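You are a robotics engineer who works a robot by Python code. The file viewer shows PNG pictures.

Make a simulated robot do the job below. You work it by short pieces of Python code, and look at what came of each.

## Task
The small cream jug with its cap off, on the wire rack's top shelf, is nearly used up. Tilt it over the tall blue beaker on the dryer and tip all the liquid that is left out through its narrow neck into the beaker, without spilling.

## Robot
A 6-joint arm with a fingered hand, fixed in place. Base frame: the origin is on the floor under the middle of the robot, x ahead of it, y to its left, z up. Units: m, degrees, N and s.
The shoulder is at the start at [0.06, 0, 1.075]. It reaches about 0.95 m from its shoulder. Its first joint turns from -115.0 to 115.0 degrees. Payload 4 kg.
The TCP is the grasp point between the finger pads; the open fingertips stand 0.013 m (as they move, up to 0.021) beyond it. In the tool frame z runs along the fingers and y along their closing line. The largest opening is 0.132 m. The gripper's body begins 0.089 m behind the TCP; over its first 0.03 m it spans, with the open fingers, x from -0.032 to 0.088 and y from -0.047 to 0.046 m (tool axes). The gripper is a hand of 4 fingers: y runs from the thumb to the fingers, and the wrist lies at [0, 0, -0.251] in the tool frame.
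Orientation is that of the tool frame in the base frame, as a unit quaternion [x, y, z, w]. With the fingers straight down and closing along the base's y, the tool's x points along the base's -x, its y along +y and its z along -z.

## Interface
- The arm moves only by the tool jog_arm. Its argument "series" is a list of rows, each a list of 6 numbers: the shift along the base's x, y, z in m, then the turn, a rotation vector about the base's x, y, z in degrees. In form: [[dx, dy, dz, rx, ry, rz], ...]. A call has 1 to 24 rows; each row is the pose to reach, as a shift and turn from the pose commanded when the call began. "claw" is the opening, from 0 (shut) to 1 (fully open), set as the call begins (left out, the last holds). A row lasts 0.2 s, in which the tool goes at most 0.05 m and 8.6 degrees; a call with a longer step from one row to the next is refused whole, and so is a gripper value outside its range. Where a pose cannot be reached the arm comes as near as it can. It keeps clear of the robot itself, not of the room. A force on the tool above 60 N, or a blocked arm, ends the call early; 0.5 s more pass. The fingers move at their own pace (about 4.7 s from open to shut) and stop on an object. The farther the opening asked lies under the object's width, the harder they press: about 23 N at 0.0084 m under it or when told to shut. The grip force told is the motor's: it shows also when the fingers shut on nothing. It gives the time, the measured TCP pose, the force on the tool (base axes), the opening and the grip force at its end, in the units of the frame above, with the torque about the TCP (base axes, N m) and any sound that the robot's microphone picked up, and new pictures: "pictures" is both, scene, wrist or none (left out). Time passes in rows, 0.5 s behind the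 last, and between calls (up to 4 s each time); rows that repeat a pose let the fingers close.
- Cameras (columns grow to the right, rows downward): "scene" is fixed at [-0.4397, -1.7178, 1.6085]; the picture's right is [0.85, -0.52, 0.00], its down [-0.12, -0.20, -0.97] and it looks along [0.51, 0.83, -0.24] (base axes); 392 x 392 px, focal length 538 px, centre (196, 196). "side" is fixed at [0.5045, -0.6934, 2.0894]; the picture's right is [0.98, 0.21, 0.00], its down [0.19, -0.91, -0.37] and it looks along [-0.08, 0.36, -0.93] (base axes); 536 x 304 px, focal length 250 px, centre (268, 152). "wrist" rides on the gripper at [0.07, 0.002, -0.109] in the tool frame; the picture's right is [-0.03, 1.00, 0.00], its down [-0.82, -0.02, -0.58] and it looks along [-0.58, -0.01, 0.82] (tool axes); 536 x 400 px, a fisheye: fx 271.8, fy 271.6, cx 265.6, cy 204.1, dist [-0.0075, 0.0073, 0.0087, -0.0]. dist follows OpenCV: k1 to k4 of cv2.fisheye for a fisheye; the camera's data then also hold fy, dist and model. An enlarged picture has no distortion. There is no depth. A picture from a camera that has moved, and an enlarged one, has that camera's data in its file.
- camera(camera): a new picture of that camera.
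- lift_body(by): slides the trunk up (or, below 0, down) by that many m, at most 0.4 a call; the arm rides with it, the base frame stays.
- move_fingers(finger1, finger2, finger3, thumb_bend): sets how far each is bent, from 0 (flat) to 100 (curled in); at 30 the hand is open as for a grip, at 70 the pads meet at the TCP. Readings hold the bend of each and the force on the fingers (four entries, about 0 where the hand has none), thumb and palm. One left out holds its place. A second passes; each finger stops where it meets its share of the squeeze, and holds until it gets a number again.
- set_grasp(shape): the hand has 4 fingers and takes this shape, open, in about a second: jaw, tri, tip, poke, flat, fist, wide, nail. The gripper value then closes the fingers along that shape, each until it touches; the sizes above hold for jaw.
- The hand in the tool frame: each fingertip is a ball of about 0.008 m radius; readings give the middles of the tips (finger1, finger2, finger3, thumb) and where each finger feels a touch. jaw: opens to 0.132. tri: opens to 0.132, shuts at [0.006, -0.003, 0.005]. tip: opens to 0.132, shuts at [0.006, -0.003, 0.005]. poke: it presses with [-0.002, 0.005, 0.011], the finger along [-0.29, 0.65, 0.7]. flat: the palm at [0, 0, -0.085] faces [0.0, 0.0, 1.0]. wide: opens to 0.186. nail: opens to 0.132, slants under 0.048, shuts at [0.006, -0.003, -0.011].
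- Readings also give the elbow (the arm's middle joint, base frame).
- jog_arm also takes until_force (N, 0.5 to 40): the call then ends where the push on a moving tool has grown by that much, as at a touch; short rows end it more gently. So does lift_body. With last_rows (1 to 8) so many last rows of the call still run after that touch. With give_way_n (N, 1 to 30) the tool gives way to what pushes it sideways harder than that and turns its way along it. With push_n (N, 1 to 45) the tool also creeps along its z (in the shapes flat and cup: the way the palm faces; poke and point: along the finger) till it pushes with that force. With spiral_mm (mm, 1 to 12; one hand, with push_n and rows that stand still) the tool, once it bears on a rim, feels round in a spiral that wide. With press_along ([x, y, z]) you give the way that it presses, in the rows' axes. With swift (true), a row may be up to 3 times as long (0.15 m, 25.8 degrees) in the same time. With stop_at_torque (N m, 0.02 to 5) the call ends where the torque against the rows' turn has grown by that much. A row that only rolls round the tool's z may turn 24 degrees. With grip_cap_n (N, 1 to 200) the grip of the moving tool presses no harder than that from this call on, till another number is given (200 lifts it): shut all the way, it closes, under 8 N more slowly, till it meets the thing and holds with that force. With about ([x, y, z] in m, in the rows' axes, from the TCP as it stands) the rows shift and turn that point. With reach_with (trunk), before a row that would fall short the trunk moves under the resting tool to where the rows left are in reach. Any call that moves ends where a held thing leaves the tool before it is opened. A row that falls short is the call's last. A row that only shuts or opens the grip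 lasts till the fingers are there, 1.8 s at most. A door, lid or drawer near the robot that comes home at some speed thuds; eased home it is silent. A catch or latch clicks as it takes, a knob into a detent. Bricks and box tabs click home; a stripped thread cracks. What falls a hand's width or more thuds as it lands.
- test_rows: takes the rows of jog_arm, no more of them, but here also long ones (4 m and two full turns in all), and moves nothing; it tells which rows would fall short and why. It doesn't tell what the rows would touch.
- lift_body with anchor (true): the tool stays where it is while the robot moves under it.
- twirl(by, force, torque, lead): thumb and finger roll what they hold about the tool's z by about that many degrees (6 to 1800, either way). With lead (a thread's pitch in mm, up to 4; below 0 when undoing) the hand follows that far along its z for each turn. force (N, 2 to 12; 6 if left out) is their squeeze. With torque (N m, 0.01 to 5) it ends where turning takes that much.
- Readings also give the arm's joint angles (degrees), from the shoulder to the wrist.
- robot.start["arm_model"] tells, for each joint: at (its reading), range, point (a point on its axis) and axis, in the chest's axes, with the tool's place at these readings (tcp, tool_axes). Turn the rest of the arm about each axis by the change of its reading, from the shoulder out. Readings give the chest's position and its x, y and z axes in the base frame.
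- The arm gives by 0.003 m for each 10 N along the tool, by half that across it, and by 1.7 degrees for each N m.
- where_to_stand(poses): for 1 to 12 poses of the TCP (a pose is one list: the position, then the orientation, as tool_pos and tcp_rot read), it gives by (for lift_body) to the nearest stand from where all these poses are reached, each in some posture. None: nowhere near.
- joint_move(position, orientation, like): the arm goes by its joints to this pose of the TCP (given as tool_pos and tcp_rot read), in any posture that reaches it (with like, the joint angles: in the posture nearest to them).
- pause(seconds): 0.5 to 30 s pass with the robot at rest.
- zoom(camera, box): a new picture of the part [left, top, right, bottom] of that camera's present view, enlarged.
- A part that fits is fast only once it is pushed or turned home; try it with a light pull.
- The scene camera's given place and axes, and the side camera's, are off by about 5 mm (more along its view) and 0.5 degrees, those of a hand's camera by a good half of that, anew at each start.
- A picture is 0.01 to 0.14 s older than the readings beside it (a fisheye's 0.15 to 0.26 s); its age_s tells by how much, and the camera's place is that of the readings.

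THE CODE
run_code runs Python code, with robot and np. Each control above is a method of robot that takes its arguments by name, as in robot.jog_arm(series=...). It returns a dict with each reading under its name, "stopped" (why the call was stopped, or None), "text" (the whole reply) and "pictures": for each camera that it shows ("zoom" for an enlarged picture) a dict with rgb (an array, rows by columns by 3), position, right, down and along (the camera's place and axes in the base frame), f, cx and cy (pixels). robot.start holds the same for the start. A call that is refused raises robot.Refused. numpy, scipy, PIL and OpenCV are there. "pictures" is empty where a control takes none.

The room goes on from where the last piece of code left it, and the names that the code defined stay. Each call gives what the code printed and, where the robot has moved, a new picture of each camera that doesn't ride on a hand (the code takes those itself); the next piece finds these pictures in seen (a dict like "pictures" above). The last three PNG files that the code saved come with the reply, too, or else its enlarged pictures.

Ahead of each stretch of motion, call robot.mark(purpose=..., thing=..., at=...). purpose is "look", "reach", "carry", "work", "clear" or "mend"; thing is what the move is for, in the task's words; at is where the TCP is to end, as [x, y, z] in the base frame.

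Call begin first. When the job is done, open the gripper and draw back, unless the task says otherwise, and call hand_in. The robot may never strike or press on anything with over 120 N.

Request:
begin()

```text
The code runs in /workdir/runs/start0.
clock: 0.0
tool_pos: [0.1204, -0.3914, 1.3468]
tcp_rot: [-0.001, 1.0, 0.0, 0.0]
ft_force: [0.6, -0.9, 0.5]
wrist_torque: [-0.03, -0.03, 0.02]
width: 0.132
gripper_force: 0.1
shape: jaw
bend: [30.0, 30.0, 30.0, 30.0]
finger forces: [0.0, 0.0, 0.1, 0.0, 0.1, 0.1]
fingertips: [[0.018, 0.0747, 0.0052], [-0.0188, 0.0732, 0.0045], [-0.0178, -0.0744, 0.0043], [0.0179, -0.0737, 0.005]]
joint angles: [81.4, 15.0, 0.0, 51.0, 0.0, 114.0, -171.4]
elbow: [0.0808, -0.136, 1.4411]
trunk travel left (down, up): [-0.782, 0.208]
chest position: [0.0001, -0.0007, 1.0733]
chest axes: [[1.0, 0.0004, 0.0], [-0.0004, 1.0, 0.0], [0.0, 0.0, 1.0]]
at 0 s; pictures: scene, side
```

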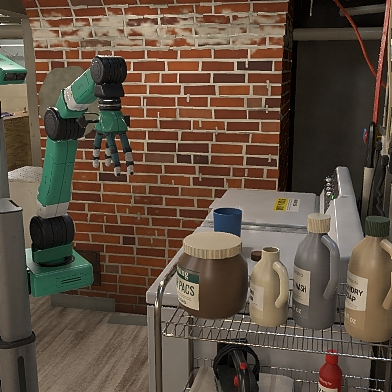

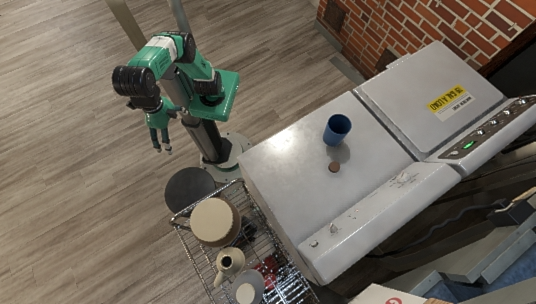

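```python
print(robot.start.keys())
print(robot.start['arm_model'])
from PIL import Image
def sv(p,name,s=1):
    im=Image.fromarray(p['rgb'].astype('uint8'))
    if s!=1: im=im.resize((im.width*s,im.height*s),Image.LANCZOS)
    im.save(name)
z1=robot.zoom(camera='scene',box=[225,230,325,330])['pictures']['zoom']
z2=robot.zoom(camera='side',box=[195,225,275,304])['pictures']['zoom']
w0=robot.camera(camera='wrist')['pictures']['wrist']
for z in (z1,z2,w0): print({k:(v if k!='rgb' else v.shape) for k,v in z.items()})
sv(z1,'a.png');sv(z2,'b.png');sv(w0,'c.png',2)
```

```text
dict_keys(['stopped', 'text', 'clock', 'tool_pos', 'tcp_rot', 'ft_force', 'wrist_torque', 'width', 'gripper_force', 'shape', 'bend', 'finger forces', 'fingertips', 'joint angles', 'elbow', 'trunk travel left (down, up)', 'chest position', 'chest axes', 'pictures', 'arm_model'])
{'at': [81.37, 14.98, 0.0, 50.98, 0.01, 114.03, -171.44], 'range': [[-112.0, 112.0], [-18.0, 155.0], [0.0, 0.0], [2.0, 147.0], [-164.0, 164.0], [-115.0, 115.0], [-172.0, 172.0]], 'point': [[0.06, 0.0, -0.1], [0.06, 0.0, 0.0], [0.0645, -0.0299, 0.113], [0.0805, -0.1352, 0.367], [0.0914, -0.207, 0.4401], [0.1194, -0.3913, 0.5232], [0.1194, -0.3913, 0.4532]], 'axis': [[0.0, 0.0, -1.0], [0.9887, 0.1501, 0.0], [0.0, 0.0, 0.0], [0.9887, 0.1501, 0.0], [0.1371, -0.9029, 0.4073], [0.9887, 0.1501, 0.0001], [0.0001, 0.0, -1.0]], 'slides': [False, False, False, False, False, False, False], 'tcp': [0.1194, -0.3913, 0.2719], 'tool_axes': [[-1.0, -0.0012, -0.0001], [-0.0012, 1.0, 0.0], [0.0001, 0.0, -1.0]]}
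{'position': array([-0.4397, -1.7178,  1.6085]), 'right': array([ 0.8515, -0.5244,  0.    ]), 'down': array([-0.125 , -0.203 , -0.9712]), 'along': array([ 0.5093,  0.8269, -0.2384]), 'f': 2110.9, 'cx': -113.7, 'cy': -133.3, 'age_s': 0.052, 'rgb': (392, 392, 3)}
{'position': array([ 0.5045, -0.6934,  2.0894]), 'right': array([0.9781, 0.2081, 0.    ]), 'down': array([ 0.1932, -0.9081, -0.3715]), 'along': array([-0.0773,  0.3633, -0.9284]), 'f': 964.0, 'cx': 395.0, 'cy': -280.9, 'age_s': 0.053, 'rgb': (304, 536, 3)}
{'position': array([ 0.0503, -0.3894,  1.4554]), 'right': array([0.0234, 0.9997, 0.    ]), 'down': array([ 0.8162, -0.0191,  0.5774]), 'along': array([ 0.5772, -0.0135, -0.8165]), 'f': 271.8, 'cx': 265.6, 'cy': 204.1, 'fy': 271.6, 'dist': array([-0.0075,  0.0073,  0.0087, -0.    ]), 'model': 'fisheye', 'age_s': 0.188, 'rgb': (400, 536, 3)}
at 0 s; pictures: a.png, b.png, c.png
```

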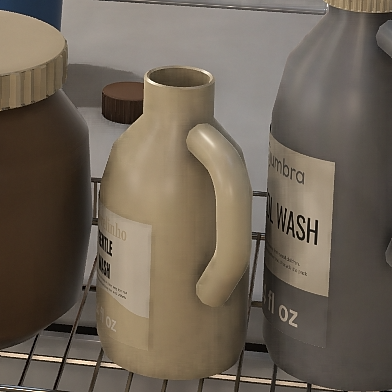

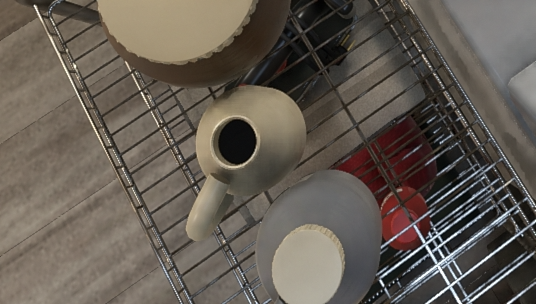

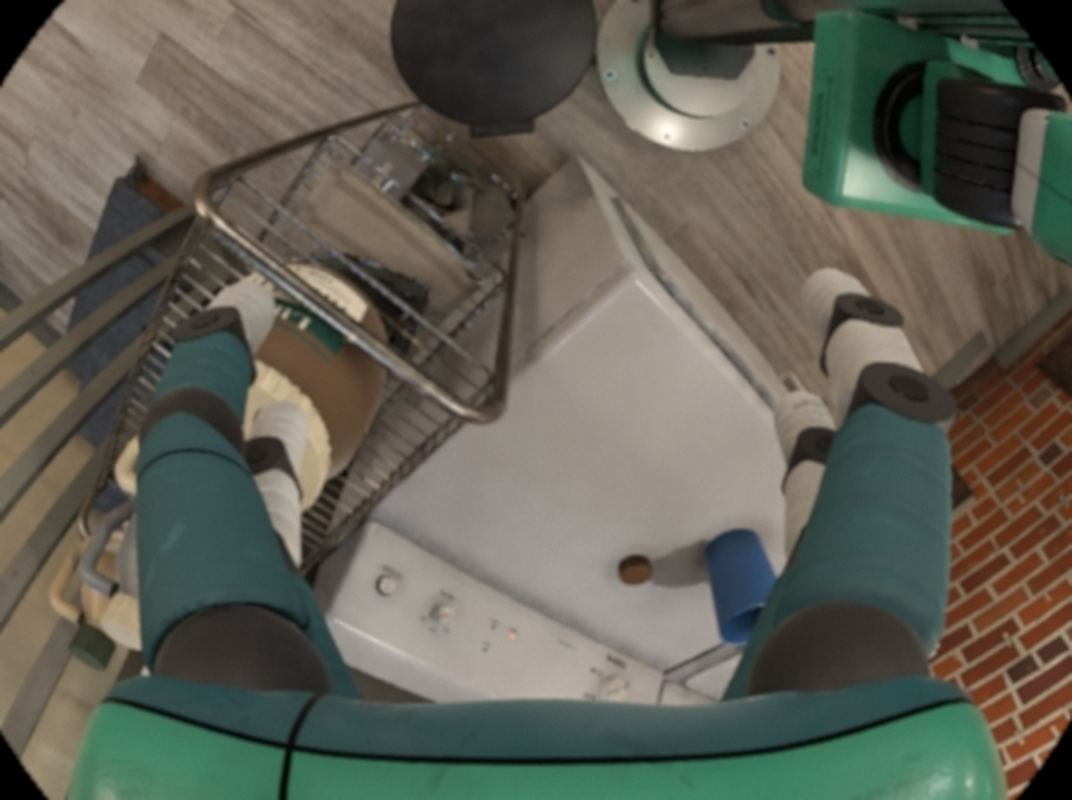

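```python
z3=robot.zoom(camera='scene',box=[195,190,261,256])['pictures']['zoom']
z4=robot.zoom(camera='side',box=[295,105,385,180])['pictures']['zoom']
z5=robot.zoom(camera='side',box=[150,160,380,304])['pictures']['zoom']
for z in (z3,z4,z5): print({k:(v if k!='rgb' else v.shape) for k,v in z.items()})
sv(z3,'a.png',2);sv(z4,'b.png',2);sv(z5,'c.png',2)
```

```text
{'position': array([-0.4397, -1.7178,  1.6085]), 'right': array([ 0.8515, -0.5244,  0.    ]), 'down': array([-0.125 , -0.203 , -0.9712]), 'along': array([ 0.5093,  0.8269, -0.2384]), 'f': 3198.4, 'cx': 5.9, 'cy': 35.6, 'age_s': 0.052, 'rgb': (392, 392, 3)}
{'position': array([ 0.5045, -0.6934,  2.0894]), 'right': array([0.9781, 0.2081, 0.    ]), 'down': array([ 0.1932, -0.9081, -0.3715]), 'along': array([-0.0773,  0.3633, -0.9284]), 'f': 1015.4, 'cx': -23.8, 'cy': 190.5, 'age_s': 0.053, 'rgb': (304, 536, 3)}
{'position': array([ 0.5045, -0.6934,  2.0894]), 'right': array([0.9781, 0.2081, 0.    ]), 'down': array([ 0.1932, -0.9081, -0.3715]), 'along': array([-0.0773,  0.3633, -0.9284]), 'f': 528.8, 'cx': 274.3, 'cy': -16.9, 'age_s': 0.053, 'rgb': (304, 536, 3)}
at 0 s; pictures: a.png, b.png, c.png
```

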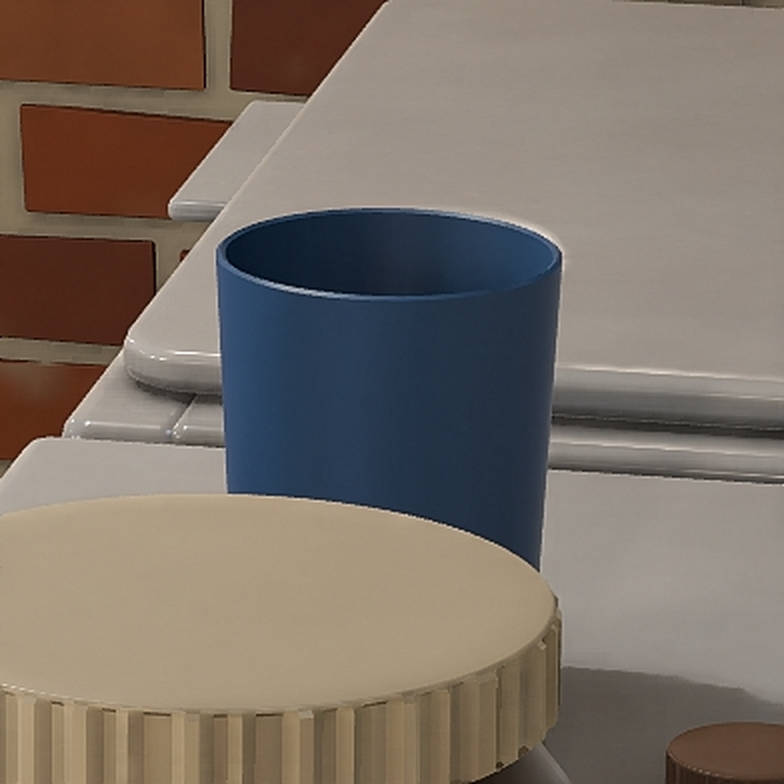

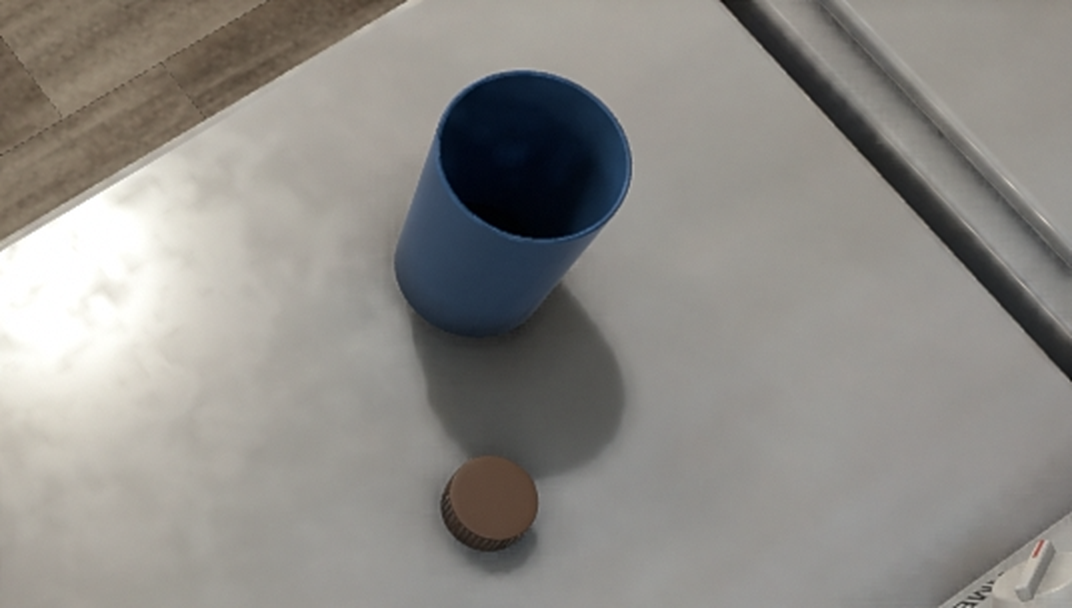

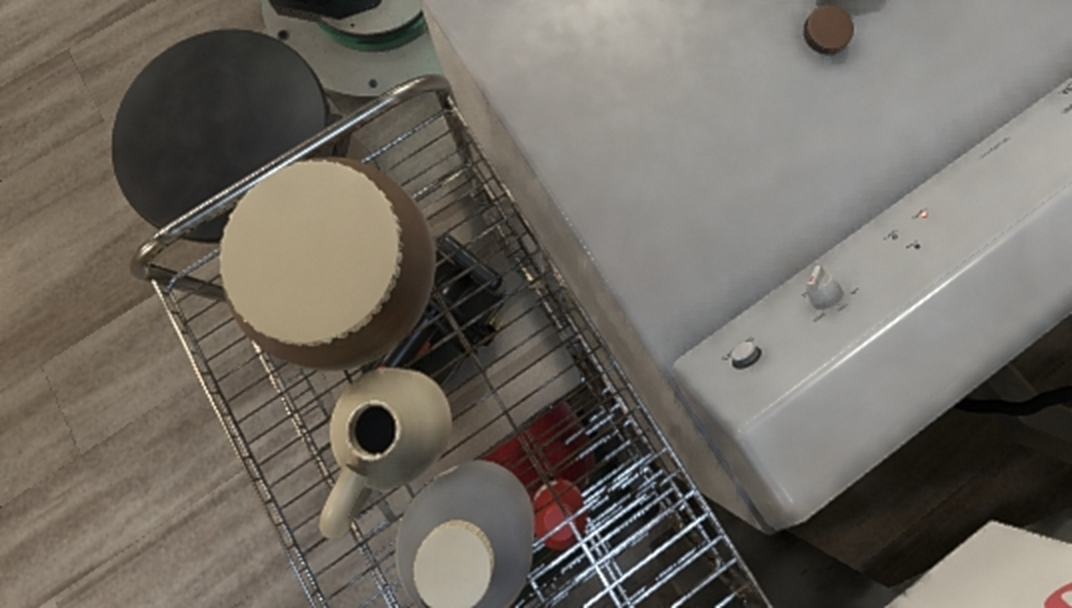

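```python
import cv2
def ray(p,u,v):
    if p.get('model')=='fisheye':
        K=np.array([[p['f'],0,p['cx']],[0,p['fy'],p['cy']],[0,0,1.]])
        x,y=cv2.fisheye.undistortPoints(np.array([[[u,v]]],float),K,np.array(p['dist'],float)).ravel()
    else:
        x,y=(u-p['cx'])/p['f'],(v-p['cy'])/p['f']
    d=p['along']+x*p['right']+y*p['down']
    return np.array(p['position']),d/np.linalg.norm(d)
def proj(p,P):
    P=np.atleast_2d(P)-p['position']
    c=np.stack([P@p['right'],P@p['down'],P@p['along']],1)
    if p.get('model')=='fisheye':
        r=np.hypot(c[:,0],c[:,1]);th=np.arctan2(r,c[:,2]);k=p['dist']
        td=th*(1+k[0]*th**2+k[1]*th**4+k[2]*th**6+k[3]*th**8)
        return np.stack([p['cx']+p['f']*td*c[:,0]/r,p['cy']+p['fy']*td*c[:,1]/r],1)
    return np.stack([p['cx']+p['f']*c[:,0]/c[:,2],p['cy']+p['f']*c[:,1]/c[:,2]],1)
def tri(*obs):
    A=np.zeros((3,3));b=np.zeros(3);rs=[]
    for p,u,v in obs:
        o,d=ray(p,u,v);M=np.eye(3)-np.outer(d,d);A+=M;b+=M@o;rs.append((o,M))
    X=np.linalg.solve(A,b)
    return X.round(4),[round(float(np.linalg.norm(M@(X-o))),4) for o,M in rs]
def onz(p,u,v,z):
    o,d=ray(p,u,v);return (o+d*(z-o[2])/d[2]).round(4)
print('mouth',tri((z1,179.5,76.5),(z2,236.5,141)))
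print('beaker',tri((z3,389.5/2,254/2),(z4,535/2,155.5/2)))
print('cap',tri((z1,126,89),(z4,493/2,497/2)))
s=seen['scene'] if 'seen' in globals() and 'scene' in seen else robot.start['pictures']['scene']
sd=robot.start['pictures']['side'];s=robot.start['pictures']['scene']
print('jar lid',tri((s,212,240),(z5,311/2,252/2)))
print('grey cap',tri((s,319,216),(z2,308,265)))
z6=robot.zoom(camera='scene',box=[160,200,392,392])['pictures']['zoom']
z7=robot.zoom(camera='side',box=[185,235,274,286])['pictures']['zoom']
z8=robot.zoom(camera='scene',box=[226,243,314,331])['pictures']['zoom']
sv(z6,'a.png',3);sv(z7,'b.png',2);sv(z8,'c.png',3)
```

```text
mouth (array([ 0.3734, -0.7502,  1.1663]), [0.0016, 0.0016])
beaker (array([ 0.7145, -0.0817,  1.0564]), [0.0024, 0.0024])
cap (array([ 0.7374, -0.2438,  0.9336]), [0.0045, 0.0045])
jar lid (array([ 0.2833, -0.6279,  1.1712]), [0.0033, 0.0033])
grey cap (array([ 0.4624, -0.8169,  1.2548]), [0.0013, 0.0013])
at 0 s; pictures: a.png, b.png, c.png
```

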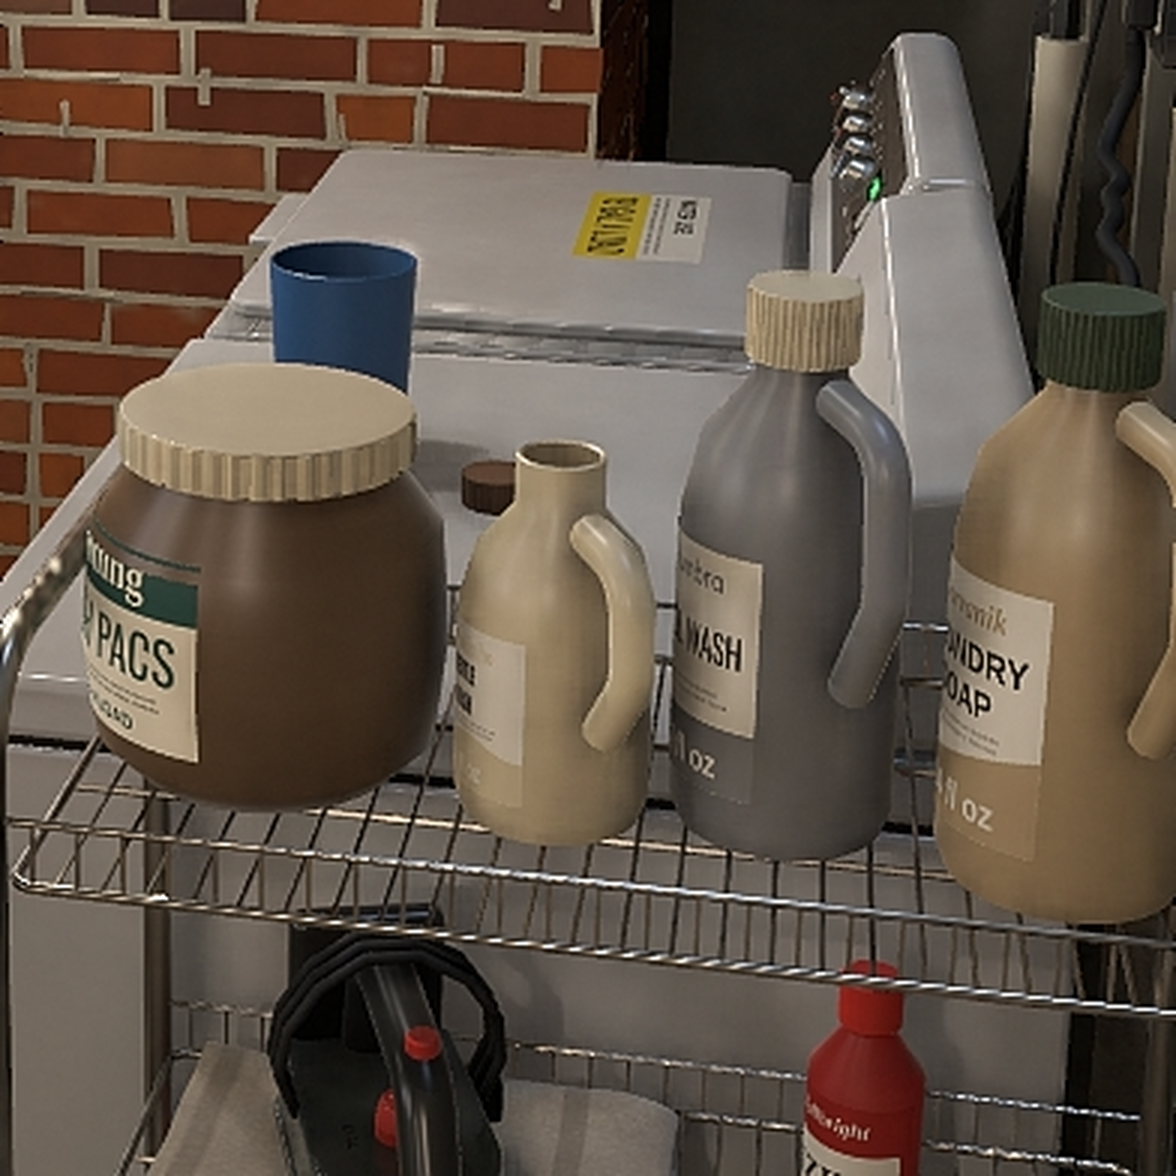

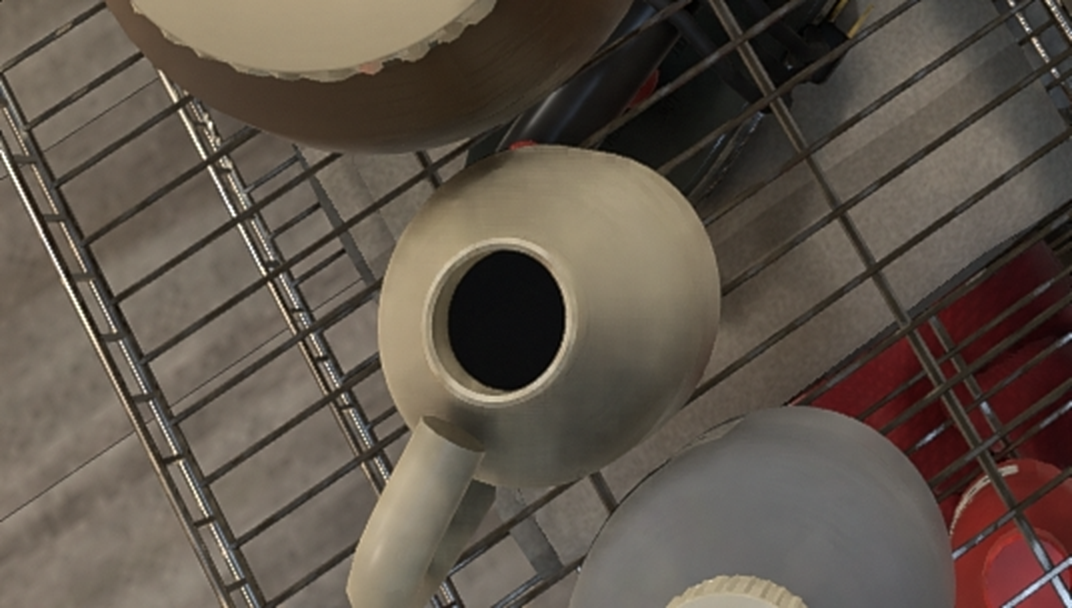

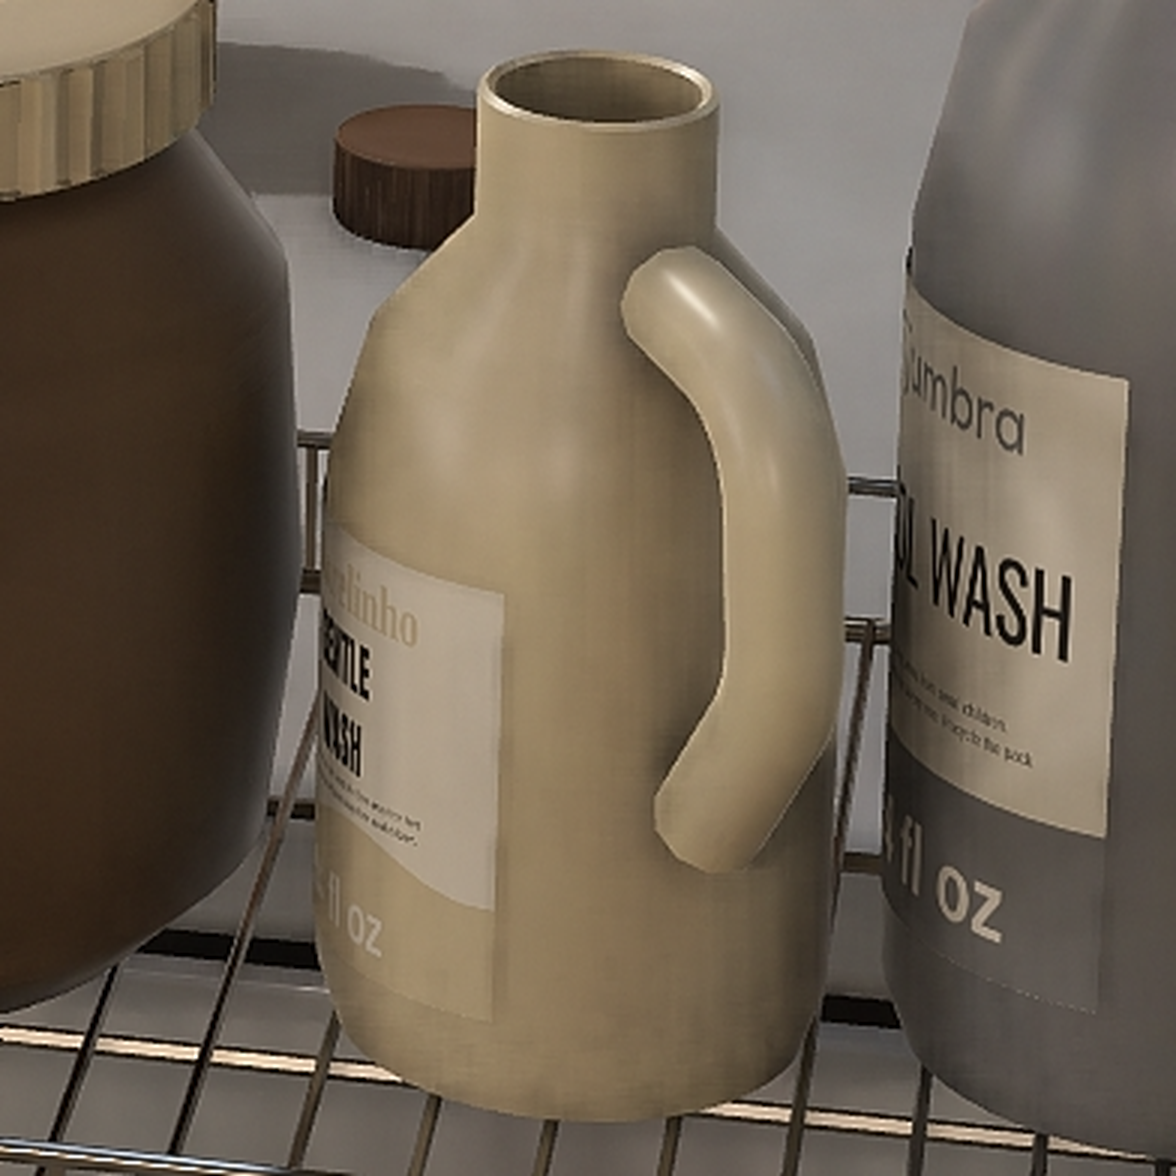

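```python
def sil(p,u,v,ax):
    # closest approach of a silhouette ray to a vertical axis -> r, z
    o,d=ray(p,u,v);a=np.array(ax)-o[:2];t=a@d[:2]/(d[:2]@d[:2]);X=o+t*d
    return round(float(np.cross(np.r_[d[:2]/np.linalg.norm(d[:2]),0],np.r_[X[:2]-ax,0])[2]),4),round(float(X[2]),4)
m=tri((z8,598/3,90/3),(z7,498/2,322/2));print(m)
J=m[0][:2]
for uv in [(477,92),(720,92),(475,213),(717,225),(372,320),(810,335),(328,470),(845,480),(315,900),(830,930),(345,1040),(800,1050)]:
    print(uv,sil(z8,uv[0]/3,uv[1]/3,J))
print('mouth edges',[onz(z7,u/2,v/2,1.166) for u,v in [(424,322),(574,322),(498,238),(498,405),(433,322),(566,322)]])
print('body edges z=1.09',[onz(z7,u/2,v/2,1.09) for u,v in [(378,318),(545,145),(530,488)]])
print('handle', tri((z8,665/3,290/3),(z7,452/2,437/2)), [onz(z7,u/2,v/2,1.11) for u,v in [(452,437),(385,590)]],onz(z2,198,239,1.1))
B=np.array([.7145,-.0817])
for uv in [(217,254),(563,254),(228,490),(543,560)]: print('beaker',sil(z3,uv[0]/2,uv[1]/2,B))
print([onz(z4,u/2,v/2,1.056) for u,v in [(437,148),(633,165),(525,69),(545,242)]])
Jar=np.array([.2833,-.6279])
for uv in [(118,408),(418,408),(446,520),(447,620),(430,720),(80,600)]: print('jar',sil(z6,uv[0]/3,uv[1]/3,Jar))
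G=np.array([.4624,-.8169])
for uv in [(748,290),(862,290),(700,420),(680,510),(672,780),(895,800)]: print('grey',sil(z6,uv[0]/3,uv[1]/3,G))
for z in (0.96,0.97,0.98): print(z, onz(z8,580/3,1120/3,z), np.linalg.norm(onz(z8,580/3,1120/3,z)[:2]-J))
print('cap',tri((z8,416/3,135/3),(z4,493/2,497/2),(w0,636/2,571/2)))
print('beaker bottom',[onz(z4,u/2,v/2,.916) for u,v in [(395,265),(480,335)]])
```

```text
(array([ 0.372 , -0.7516,  1.1665]), [0.0016, 0.0016])
(477, 92) (0.0235, 1.1652)
(720, 92) (-0.0205, 1.1674)
(475, 213) (0.0232, 1.1417)
(717, 225) (-0.0209, 1.1417)
(372, 320) (0.0415, 1.12)
(810, 335) (-0.0386, 1.1215)
(328, 470) (0.0489, 1.09)
(845, 480) (-0.0461, 1.0937)
(315, 900) (0.0492, 1.003)
(830, 930) (-0.047, 1.0036)
(345, 1040) (0.0429, 0.9743)
(800, 1050) (-0.0424, 0.9785)
mouth edges [array([ 0.3527, -0.7571,  1.166 ]), array([ 0.3942, -0.7482,  1.166 ]), array([ 0.3673, -0.7315,  1.166 ]), array([ 0.3789, -0.7733,  1.166 ]), array([ 0.3552, -0.7565,  1.166 ]), array([ 0.392 , -0.7487,  1.166 ])]
body edges z=1.09 [array([ 0.3261, -0.7642,  1.09  ]), array([ 0.3631, -0.7056,  1.09  ]), array([ 0.3841, -0.7997,  1.09  ])]
handle (array([ 0.3628, -0.7847,  1.1401]), [0.0025, 0.0025]) [array([ 0.3603, -0.7893,  1.11  ]), array([ 0.3522, -0.8322,  1.11  ])] [ 0.3529 -0.8415  1.1   ]
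beaker (0.0582, 1.0564)
beaker (-0.0536, 1.0583)
beaker (0.054, 0.9764)
beaker (-0.0492, 0.9543)
[array([ 0.6608, -0.0901,  1.056 ]), array([ 0.7718, -0.0777,  1.056 ]), array([ 0.7047, -0.0275,  1.056 ]), array([ 0.7275, -0.137 ,  1.056 ])]
jar (0.0764, 1.1713)
jar (-0.0742, 1.1729)
jar (-0.0896, 1.1143)
jar (-0.0913, 1.0603)
jar (-0.0839, 1.0046)
jar (0.0964, 1.0689)
grey (0.0278, 1.25)
grey (-0.0246, 1.2535)
grey (0.0473, 1.184)
grey (0.0548, 1.1376)
grey (0.0526, 0.9949)
grey (-0.0551, 0.9966)
0.96 [ 0.3738 -0.7524  0.96  ] 0.001969771560359207
0.97 [ 0.3612 -0.7673  0.97  ] 0.019055970193091652
0.98 [ 0.3487 -0.7822  0.98  ] 0.03846101922726434
cap (array([ 0.7387, -0.2415,  0.9316]), [0.0041, 0.0052, 0.0021])
beaker bottom [array([ 0.666 , -0.0977,  0.916 ]), array([ 0.7244, -0.1348,  0.916 ])]
at 0 s; pictures: none, as the robot has not moved
```

```python
h1=robot.zoom(camera='scene',box=[65,95,155,185])['pictures']['zoom']
h2=robot.zoom(camera='side',box=[105,85,215,160])['pictures']['zoom']
h3=robot.zoom(camera='scene',box=[20,45,170,195])['pictures']['zoom']
sv(h1,'a.png',3);sv(h2,'b.png',2);sv(h3,'c.png',2)
print(onz(sd,290,20,0),onz(sd,360,85,0))
print('dryer',[onz(sd,u,v,.916) for u,v in [(238,157),(351,91),(412,160),(298,245)]])
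```

```text
[0.2387 1.7595 0.    ] [1.0848 1.027  0.    ]
dryer [array([ 0.2655, -0.2918,  0.916 ]), array([0.7842, 0.2216, 0.916 ]), array([ 1.1174, -0.1269,  0.916 ]), array([ 0.6273, -0.6372,  0.916 ])]
at 0 s; pictures: a.png, b.png, c.png
```

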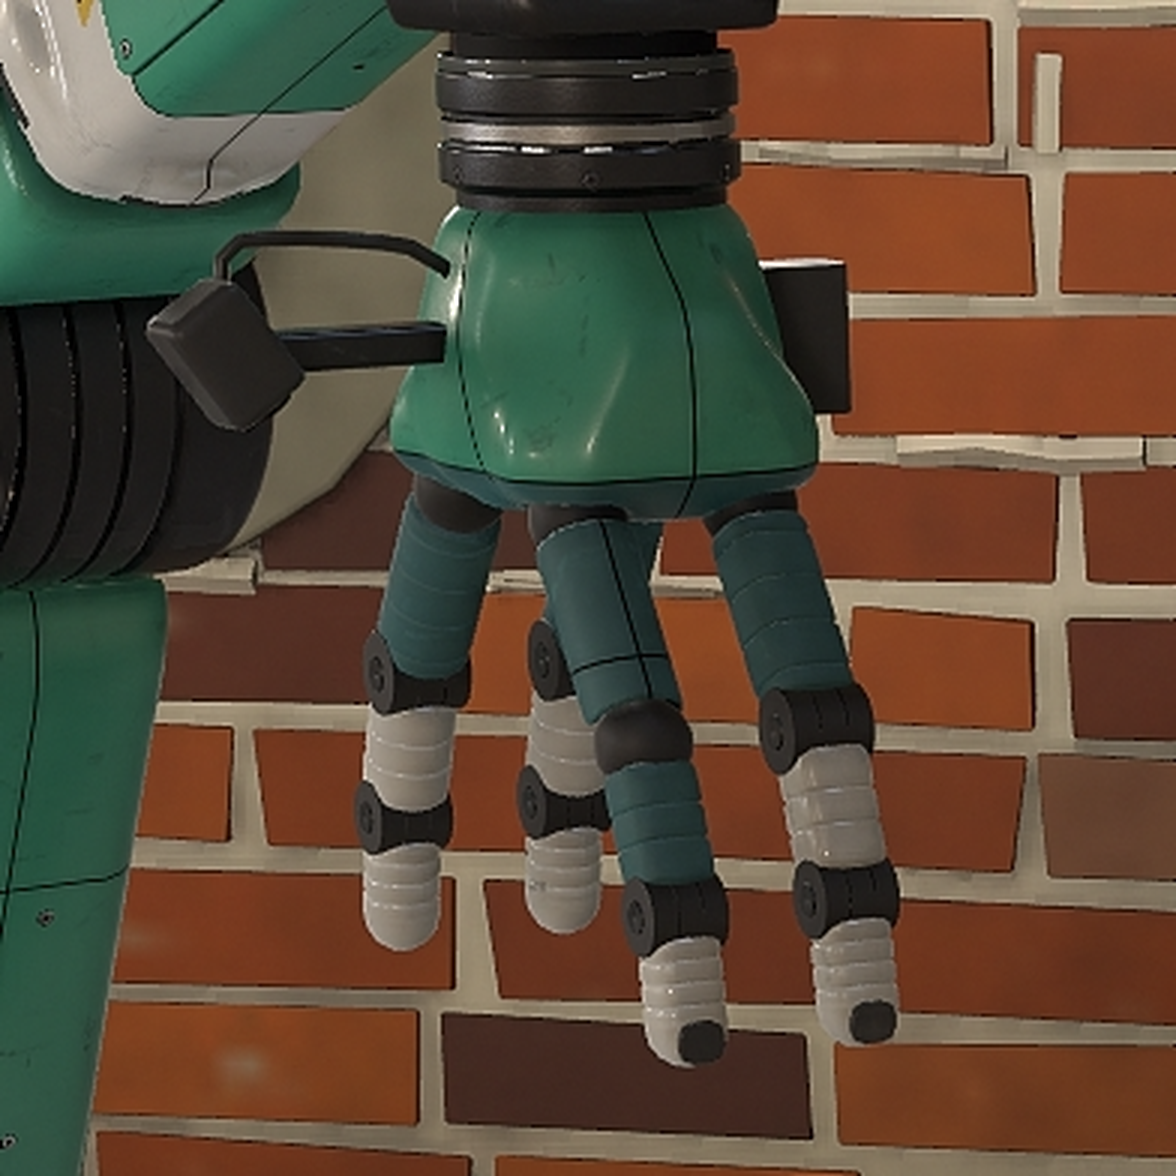

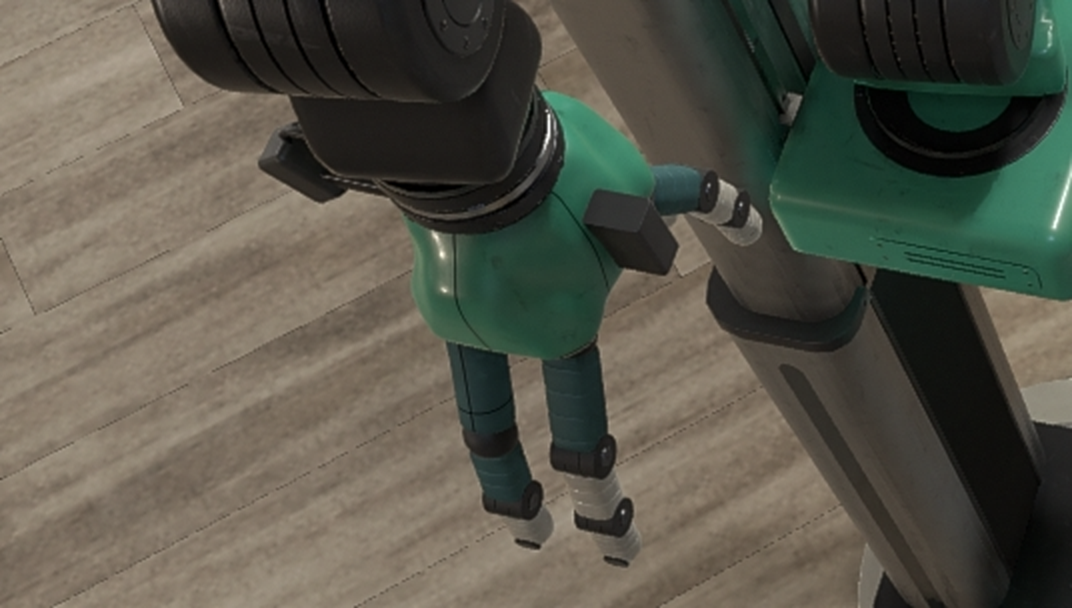

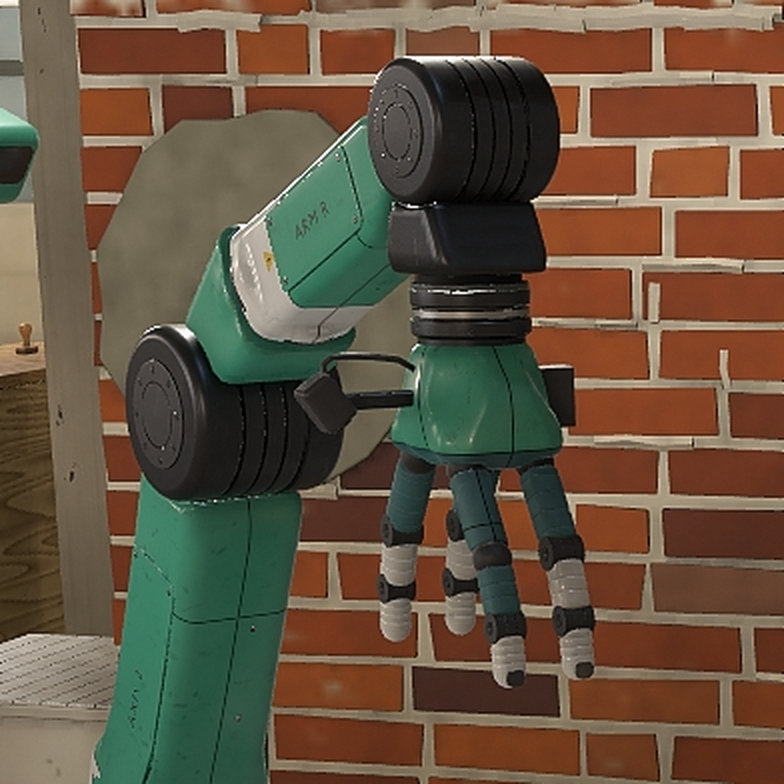

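```python
from scipy.spatial.transform import Rotation as Ro, Slerp
from scipy.optimize import least_squares
st=robot.start
P0=np.array(st['tool_pos']);R0=Ro.from_quat(st['tcp_rot'])
tips=P0+R0.apply([[0.018,0.074,0.005],[-0.018,0.074,0.005],[-0.018,-0.074,0.005],[0.018,-0.074,0.005]])
print(proj(h1,tips)*3, 'obs',[(402,912),(562,897),(857,1003),(685,1024)])
print(proj(h2,tips)*2, 'obs f2 (745,228) f3 (622,547) th (534,528)')
print(tri((h1,857/3,1003/3),(h2,622/2,547/2)),tips[2]);print(tri((h1,685/3,1024/3),(h2,534/2,528/2)),tips[3]);print(tri((h1,562/3,897/3),(h2,745/2,228/2)),tips[1])
for a,b in [((815,725),(583,457)),((846,895),(604,516)),((752,510),(572,340))]:
    print(R0.inv().apply(tri((h1,a[0]/3,a[1]/3),(h2,b[0]/2,b[1]/2))[0]-P0))
am=st['arm_model']
def fk(q,cz):
    p=np.array(am['tcp'],float);R=Ro.from_matrix(np.array(am['tool_axes']).T)
    for i in range(6,-1,-1):
        if i==2: continue
        ax=np.array(am['axis'][i]);ax/=np.linalg.norm(ax)
        r=Ro.from_rotvec(ax*np.radians(q[i]-am['at'][i]));c=np.array(am['point'][i])
        p=c+r.apply(p-c);R=r*R
    return p+[0,0,cz],R
def ik(P,R,cz,q0):
    idx=[0,1,3,4,5,6]
    def f(x):
        q=np.zeros(7);q[idx]=x;p,r=fk(q,cz)
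        return np.r_[(p-P)*10,(r*R.inv()).as_rotvec()*5]
    s_=least_squares(f,np.array(q0,float)[idx],max_nfev=60)
    q=np.zeros(7);q[idx]=s_.x
    return q,np.linalg.norm(s_.fun[:3])/10
def Rg(az,p,camdown=True):
    az=np.radians(az);p=np.radians(p)
    z=np.array([-np.cos(az)*np.cos(p),-np.sin(az)*np.cos(p),-np.sin(p)])
    x=np.array([0,0,-1.]);x=x-z*(x@z);x/=np.linalg.norm(x)
    if not camdown:x=-x
    return Ro.from_matrix(np.stack([x,np.cross(z,x),z],1))
def finger(x,sg,yt):
    # joints for a tip at lateral yt (approximate)
    t=(0.074-yt)/0.066
    zt=0.005+0.008*4*t*(1-t)
    pts=np.array([[x,.033,-.085],[x,.056-.016*t,-.043+.004*t],[x,.068-.043*t,-.017+.006*np.sqrt(max(t,0))+.004*4*t*(1-t)],[x,yt,zt]]);pts[:,1]*=sg
    rad=[.0105,.0105,.0095,.008];o=[]
    for i in range(3):
        for u in np.linspace(0,1,7): o.append(np.r_[pts[i]*(1-u)+pts[i+1]*u,rad[i]*(1-u)+rad[i+1]*u])
    return np.array(o)
def box(a,b,n=6):
    g=np.stack(np.meshgrid(*[np.linspace(a[i],b[i],n) for i in range(3)]),-1).reshape(-1,3)
    return np.c_[g,np.zeros(len(g))]
def cyl(r,z0,z1,n=6):
    return np.array([[r*np.cos(a),r*np.sin(a),z,0] for a in np.linspace(0,2*np.pi,20,endpoint=False) for z in np.linspace(z0,z1,n)])
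pb=box([-.025,-.039,-.13],[.025,.039,-.093]);pb[:,3]=.008
parts0={'palm':pb,'cam':box([.056,-.015,-.13],[.09,.018,-.098]),'back':box([-.053,-.012,-.132],[-.03,.012,-.098]),'wrist':np.r_[cyl(.033,-.18,-.135),cyl(.052,-.215,-.175),cyl(.062,-.29,-.215)]}
def hand(yup,ylo):
    d=dict(parts0);d['f-x']=np.r_[finger(-.018,1,yup),finger(-.018,-1,yup)];d['f+x']=np.r_[finger(.018,1,ylo),finger(.018,-1,ylo)];return d
def sdf_rev(X,c,prof):
    q=np.c_[np.hypot(X[:,0]-c[0],X[:,1]-c[1]),X[:,2]];prof=np.array(prof);d=np.full(len(q),9.)
    for a,b in zip(prof[:-1],prof[1:]):
        t=np.clip((q-a)@(b-a)/((b-a)@(b-a)),0,1);d=np.minimum(d,np.linalg.norm(q-a-t[:,None]*(b-a),axis=1))
    ins=(q[:,1]>prof[0,1])&(q[:,1]<prof[-1,1])&(q[:,0]<np.interp(q[:,1],prof[1:-1,1],prof[1:-1,0]))
    return np.where(ins,-d,d)
jugp=[(0,.982),(.043,.982),(.048,.99),(.048,1.095),(.039,1.124),(.022,1.143),(.022,1.1665),(0,1.1665)]
env={'jar':([.282,-.627],[(0,.982),(.075,.982),(.088,1.005),(.094,1.06),(.091,1.115),(.072,1.146),(.076,1.147),(.076,1.172),(0,1.172)]),
 'grey':([.4615,-.8165],[(0,.982),(.054,.982),(.054,1.14),(.047,1.185),(.026,1.215),(.027,1.254),(0,1.254)]),
 'jug':(J,jugp)}
def clear(P,R,h,keys=('jar','grey')):
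    o={}
    for k in keys:
        o[k]=min((round(float((sdf_rev(P+R.apply(v[:,:3]),*env[k])-v[:,3]).min()),4),n) for n,v in h.items())
    return o
for p in (0,10,20,25,30,35,45):
    for az in (58,62,66,70,74):
        R=Rg(az,p);P=np.r_[J,1.155-.018*np.cos(np.radians(p))]-R.apply([0,0,.012])
        W=P-R.apply([0,0,.251])
        print(p,az,'reach %.3f'%np.hypot(W[0]-.06,W[1]),clear(P,R,hand(.053,.053)))
```

```text
[[429.63919204 882.73121338]
 [587.30587069 867.07815355]
 [881.79526948 978.87930626]
 [714.0548466  997.41879047]] obs [(402, 912), (562, 897), (857, 1003), (685, 1024)]
[[668.80097573 209.99292673]
 [749.69811998 225.21217248]
 [628.53326313 543.07853782]
 [542.66367676 525.76154117]] obs f2 (745,228) f3 (622,547) th (534,528)
(array([ 0.1336, -0.4657,  1.3371]), [0.0007, 0.0007]) [ 0.13854796 -0.46536385  1.3418    ]
(array([ 0.0966, -0.4655,  1.337 ]), [0.0003, 0.0003]) [ 0.10254804 -0.46543585  1.3418    ]
(array([ 0.1332, -0.3156,  1.3353]), [0.0003, 0.0003]) [ 0.13825196 -0.31736415  1.3418    ]
[-0.01248177 -0.05912508 -0.0439    ]
[-0.01265957 -0.07022546 -0.0117    ]
[-0.01334077 -0.02962674 -0.0834    ]
0 58 reach 0.695 {'jar': (-0.0079, 'f+x'), 'grey': (-0.0042, 'f+x')}
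0 62 reach 0.678 {'jar': (-0.0108, 'f+x'), 'grey': (-0.0035, 'f+x')}
0 66 reach 0.661 {'jar': (-0.0133, 'f+x'), 'grey': (-0.0023, 'f+x')}
0 70 reach 0.645 {'jar': (-0.0153, 'f+x'), 'grey': (-0.0006, 'f+x')}
0 74 reach 0.630 {'jar': (-0.0174, 'f+x'), 'grey': (0.0014, 'f+x')}
10 58 reach 0.696 {'jar': (-0.0038, 'f+x'), 'grey': (-0.0037, 'f+x')}
10 62 reach 0.679 {'jar': (-0.006, 'f+x'), 'grey': (-0.0026, 'f+x')}
10 66 reach 0.663 {'jar': (-0.0086, 'f+x'), 'grey': (-0.0011, 'f-x')}
10 70 reach 0.647 {'jar': (-0.0109, 'f+x'), 'grey': (0.0001, 'f-x')}
10 74 reach 0.632 {'jar': (-0.0126, 'f+x'), 'grey': (0.0018, 'f-x')}
20 58 reach 0.700 {'jar': (-0.0004, 'f+x'), 'grey': (-0.0031, 'f+x')}
20 62 reach 0.684 {'jar': (-0.0015, 'f+x'), 'grey': (-0.0025, 'f-x')}
20 66 reach 0.668 {'jar': (-0.0033, 'f+x'), 'grey': (-0.0021, 'f-x')}
20 70 reach 0.653 {'jar': (-0.0055, 'f+x'), 'grey': (-0.0012, 'f-x')}
20 74 reach 0.639 {'jar': (-0.0073, 'f+x'), 'grey': (0.0002, 'f-x')}
25 58 reach 0.703 {'jar': (0.001, 'f+x'), 'grey': (-0.0027, 'f+x')}
25 62 reach 0.687 {'jar': (0.0005, 'f+x'), 'grey': (-0.0027, 'f-x')}
25 66 reach 0.672 {'jar': (-0.0017, 'f+x'), 'grey': (-0.0025, 'f-x')}
25 70 reach 0.658 {'jar': (-0.0042, 'f+x'), 'grey': (-0.0018, 'f-x')}
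25 74 reach 0.645 {'jar': (-0.0068, 'f+x'), 'grey': (-0.0006, 'f-x')}
30 58 reach 0.706 {'jar': (0.0026, 'f+x'), 'grey': (-0.0026, 'f-x')}
30 62 reach 0.692 {'jar': (0.0014, 'f+x'), 'grey': (-0.0029, 'f-x')}
30 66 reach 0.678 {'jar': (-0.0017, 'f+x'), 'grey': (-0.0028, 'f-x')}
30 70 reach 0.664 {'jar': (-0.0042, 'f+x'), 'grey': (-0.0023, 'f-x')}
30 74 reach 0.651 {'jar': (-0.0064, 'f+x'), 'grey': (-0.0013, 'f-x')}
35 58 reach 0.711 {'jar': (0.0042, 'f+x'), 'grey': (-0.0026, 'f-x')}
35 62 reach 0.697 {'jar': (0.0016, 'f+x'), 'grey': (-0.003, 'f-x')}
35 66 reach 0.684 {'jar': (-0.0014, 'f+x'), 'grey': (-0.0031, 'f-x')}
35 70 reach 0.671 {'jar': (-0.0038, 'f+x'), 'grey': (-0.0028, 'f-x')}
35 74 reach 0.659 {'jar': (-0.0057, 'f+x'), 'grey': (-0.0019, 'f-x')}
45 58 reach 0.722 {'jar': (0.0052, 'f+x'), 'grey': (-0.0026, 'f-x')}
45 62 reach 0.710 {'jar': (0.0022, 'f+x'), 'grey': (-0.0032, 'f-x')}
45 66 reach 0.699 {'jar': (-0.0003, 'f+x'), 'grey': (-0.0036, 'f-x')}
45 70 reach 0.688 {'jar': (-0.0023, 'f+x'), 'grey': (-0.0036, 'f-x')}
45 74 reach 0.678 {'jar': (-0.0037, 'f+x'), 'grey': (-0.003, 'f-x')}
at 0 s; pictures: none, as the robot has not moved
```

```python
def corr(p,off):
    q=dict(p);q['cx']=p['cx']+off[0]*p['f'];q['cy']=p['cy']+off[1]*p['f'];return q
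oS=(np.array([(402,912),(562,897),(857,1003),(685,1024)])/3-proj(h1,tips)).mean(0)/h1['f']
oD=(np.array([(745,228),(622,547),(534,528)])/2-proj(h2,tips[1:])).mean(0)/h2['f']
print(oS,oD)
M=tri((corr(z8,oS),598/3,90/3),(corr(z7,oD),498/2,322/2));print('mouth',M)
print('beaker',tri((corr(z3,oS),389.5/2,254/2),(corr(z4,oD),535/2,155.5/2)))
print('cap',tri((corr(z8,oS),416/3,135/3),(corr(z4,oD),493/2,497/2),(w0,636/2,571/2)))
Mw=M[0]
for p in (20,30,40):
    for az in (60,62,64,66,68,72):
        R=Rg(az,p);P=np.r_[Mw[:2],Mw[2]-.012-.018*np.cos(np.radians(p))]-R.apply([0,0,.012])
        W=P-R.apply([0,0,.251])
        r=robot.where_to_stand(poses=[list(P)+list(R.as_quat())])
        print(p,az,'%.3f'%np.hypot(W[0]-.06,W[1]),r['text'][:150].replace('\n',' | '), ik(P,R,1.23,[54,70,0,40,-60,60,-35])[0].round(0))
```

```text
[-0.00379433  0.00390437] [-0.00326555  0.00146867]
mouth (array([ 0.3765, -0.7509,  1.1711]), [0.0003, 0.0003])
beaker (array([ 0.7178, -0.0864,  1.066 ]), [0.0, 0.0])
cap (array([ 0.7425, -0.2415,  0.9351]), [0.0039, 0.0035, 0.0044])
20 60 0.694 by: None [ 51.  84.   0.  14. -71.  68.   0.]
20 62 0.686 by: None [ 51.  77.   0.  30. -76.  63.   9.]
20 64 0.678 by: None [ 51.  74.   0.  37. -78.  60.  13.]
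20 66 0.671 by: None [ 52.  71.   0.  43. -81.  58.  16.]
20 68 0.663 by: None [ 52.  69.   0.  47. -83.  55.  19.]
20 72 0.648 by: 0.1 [ 53.  66.   0.  55. -89.  51.  24.]
30 60 0.701 by: None [ 52.  81.   0.  13. -59.  69.  -8.]
30 62 0.694 by: None [ 52.  81.   0.  13. -59.  67. -10.]
30 64 0.687 by: None [ 53.  74.   0.  28. -62.  61.  -3.]
30 66 0.680 by: None [ 53.  71.   0.  35. -64.  57.   0.]
30 68 0.673 by: None [ 53.  69.   0.  40. -66.  54.   2.]
30 72 0.660 by: None [ 54.  65.   0.  48. -70.  48.   6.]
40 60 0.712 by: None [ 54.  78.   0.  13. -48.  71. -16.]
40 62 0.705 by: None [ 54.  78.   0.  13. -47.  69. -17.]
40 64 0.699 by: None [ 55.  78.   0.  13. -46.  68. -19.]
40 66 0.693 by: None [ 55.  78.   0.  13. -46.  67. -21.]
40 68 0.687 by: None [ 55.  74.   0.  22. -47.  62. -19.]
40 72 0.675 by: None [ 56.  67.   0.  35. -49.  53. -16.]
at 0 s; pictures: scene, side
```

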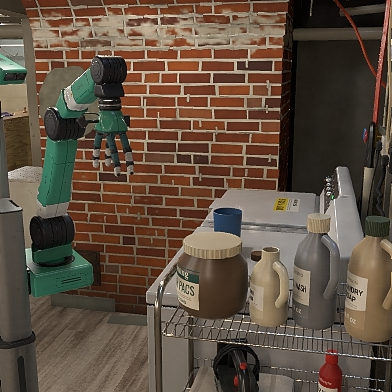

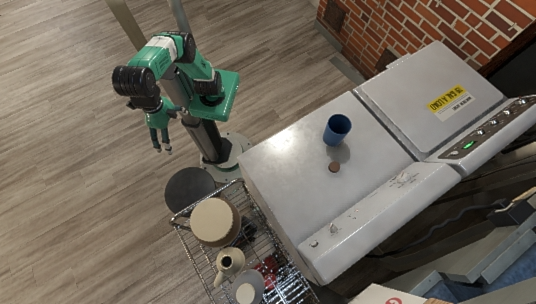

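```python
def row(P,R,Pc,Rc): return list(np.round(P-Pc,5))+list(np.round((R*Rc.inv()).as_rotvec(degrees=True),3))
for p,az in [(30,62),(30,64),(30,66),(30,68),(30,72),(30,76),(30,80)]:
    R=Rg(az,p);P=np.r_[Mw[:2],Mw[2]-.012-.018*np.cos(np.radians(p))]-R.apply([0,0,.012])-[0,0,.17]
    r=robot.test_rows(series=[row(P-R.apply([0,0,.1]),R,P0,R0),row(P,R,P0,R0)])
    print(p,az,r['text'])
```

```text
30 62 every row is in reach
fingertips at the last pose, as now bent (base frame): [[0.448, -0.772, 0.961], [0.439, -0.788, 0.992], [0.309, -0.719, 0.992], [0.317, -0.703, 0.961]]
30 64 every row is in reach
fingertips at the last pose, as now bent (base frame): [[0.449, -0.77, 0.961], [0.441, -0.786, 0.992], [0.308, -0.721, 0.992], [0.316, -0.705, 0.961]]
30 66 every row is in reach
fingertips at the last pose, as now bent (base frame): [[0.449, -0.767, 0.961], [0.442, -0.784, 0.992], [0.307, -0.723, 0.992], [0.314, -0.707, 0.961]]
30 68 every row is in reach
fingertips at the last pose, as now bent (base frame): [[0.45, -0.765, 0.961], [0.443, -0.781, 0.992], [0.306, -0.726, 0.992], [0.313, -0.709, 0.961]]
30 72 every row is in reach
fingertips at the last pose, as now bent (base frame): [[0.451, -0.759, 0.961], [0.445, -0.776, 0.992], [0.304, -0.731, 0.992], [0.31, -0.714, 0.961]]
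30 76 every row is in reach
fingertips at the last pose, as now bent (base frame): [[0.451, -0.754, 0.961], [0.447, -0.772, 0.992], [0.303, -0.736, 0.992], [0.307, -0.718, 0.961]]
30 80 every row is in reach
fingertips at the last pose, as now bent (base frame): [[0.451, -0.749, 0.961], [0.448, -0.767, 0.992], [0.302, -0.741, 0.992], [0.305, -0.723, 0.961]]
at 0 s; pictures: scene, side
```

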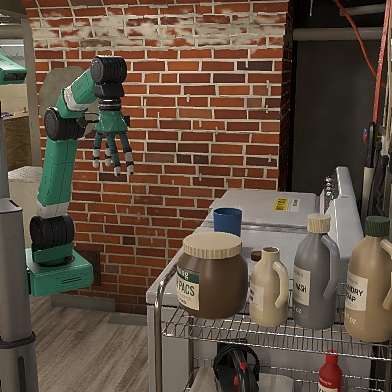

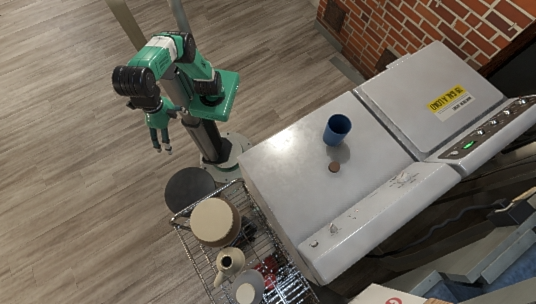

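```python
from PIL import ImageDraw
zj=robot.zoom(camera='scene',box=[170,225,270,325])['pictures']['zoom']
zs=robot.zoom(camera='side',box=[170,190,290,304])['pictures']['zoom']
J=Mw[:2].copy();ZM=Mw[2]
Jar3=tri((corr(z6,oS),268/3,409/3),(corr(z5,oD),311/2,252/2));G3=tri((corr(z6,oS),805/3,286/3),(corr(z2,oD),307,265));print(Jar3,G3)
jugp=[(0,ZM-.185),(.043,ZM-.185),(.048,ZM-.175),(.048,ZM-.076),(.0407,ZM-.0485),(.022,ZM-.026),(.022,ZM),(0,ZM)]
env={'jar':(Jar3[0][:2],[(0,.987),(.075,.987),(.088,1.01),(.094,1.065),(.091,1.12),(.072,1.151),(.076,1.152),(.076,1.177),(0,1.177)]),
 'grey':(G3[0][:2],[(0,.987),(.054,.987),(.054,1.145),(.046,1.188),(.026,1.218),(.027,1.259),(0,1.259)]),
 'jug':(J,jugp)}
def overlay(p,name,s,items,pts=None):
    im=Image.fromarray(p['rgb'].astype('uint8'));im=im.resize((im.width*s,im.height*s),Image.LANCZOS);d=ImageDraw.Draw(im)
    a=np.linspace(0,2*np.pi,90)
    for c,prof in items:
        for r,z in prof[1:-1]:
            uv=proj(p,np.c_[c[0]+r*np.cos(a),c[1]+r*np.sin(a),np.full(90,z)])*s
            for u,v in uv:d.ellipse([u-.8,v-.8,u+.8,v+.8],fill=(0,255,0))
    if pts is not None:
        for u,v in proj(p,pts)*s:d.ellipse([u-2,v-2,u+2,v+2],fill=(255,0,0))
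    im.save(name)
overlay(corr(z6,oS),'a.png',3,env.values());overlay(corr(zs,oD),'b.png',3,env.values())
print('panel top left', onz(corr(z5,oD),738/2,432/2,1.07),onz(corr(z5,oD),672/2,370/2,.93),onz(corr(z5,oD),800/2,520/2,1.07))
print('panel', tri((corr(z5,oD),738/2,432/2),(w0,330/2,620/2)), tri((corr(z5,oD),672/2,368/2),(w0,375/2,520/2)))
print('rail',tri((corr(z5,oD),432/2,82/2),(w0,485/2,412/2)),tri((corr(z5,oD),142/2,258/2),(w0,203/2,200/2)))
print('dryer corner',tri((corr(sd,oD),238,157),(w0,636/2,272/2)))
```

```text
(array([ 0.2889, -0.628 ,  1.1747]), [0.0005, 0.0005]) (array([ 0.4655, -0.8166,  1.2584]), [0.0009, 0.0009])
panel top left [ 0.6781 -0.6909  1.07  ] [ 0.6275 -0.6469  0.93  ] [ 0.74   -0.7486  1.07  ]
panel (array([ 0.68  , -0.6884,  1.0671]), [0.0029, 0.0029]) (array([ 0.6307, -0.6409,  0.9146]), [0.0039, 0.0039])
rail (array([ 0.333 , -0.4364,  1.0607]), [0.0011, 0.0011]) (array([ 0.1126, -0.657 ,  1.0655]), [0.0031, 0.0031])
dryer corner (array([ 0.2648, -0.2798,  0.8937]), [0.0015, 0.0015])
at 0 s; pictures: a.png, b.png
```

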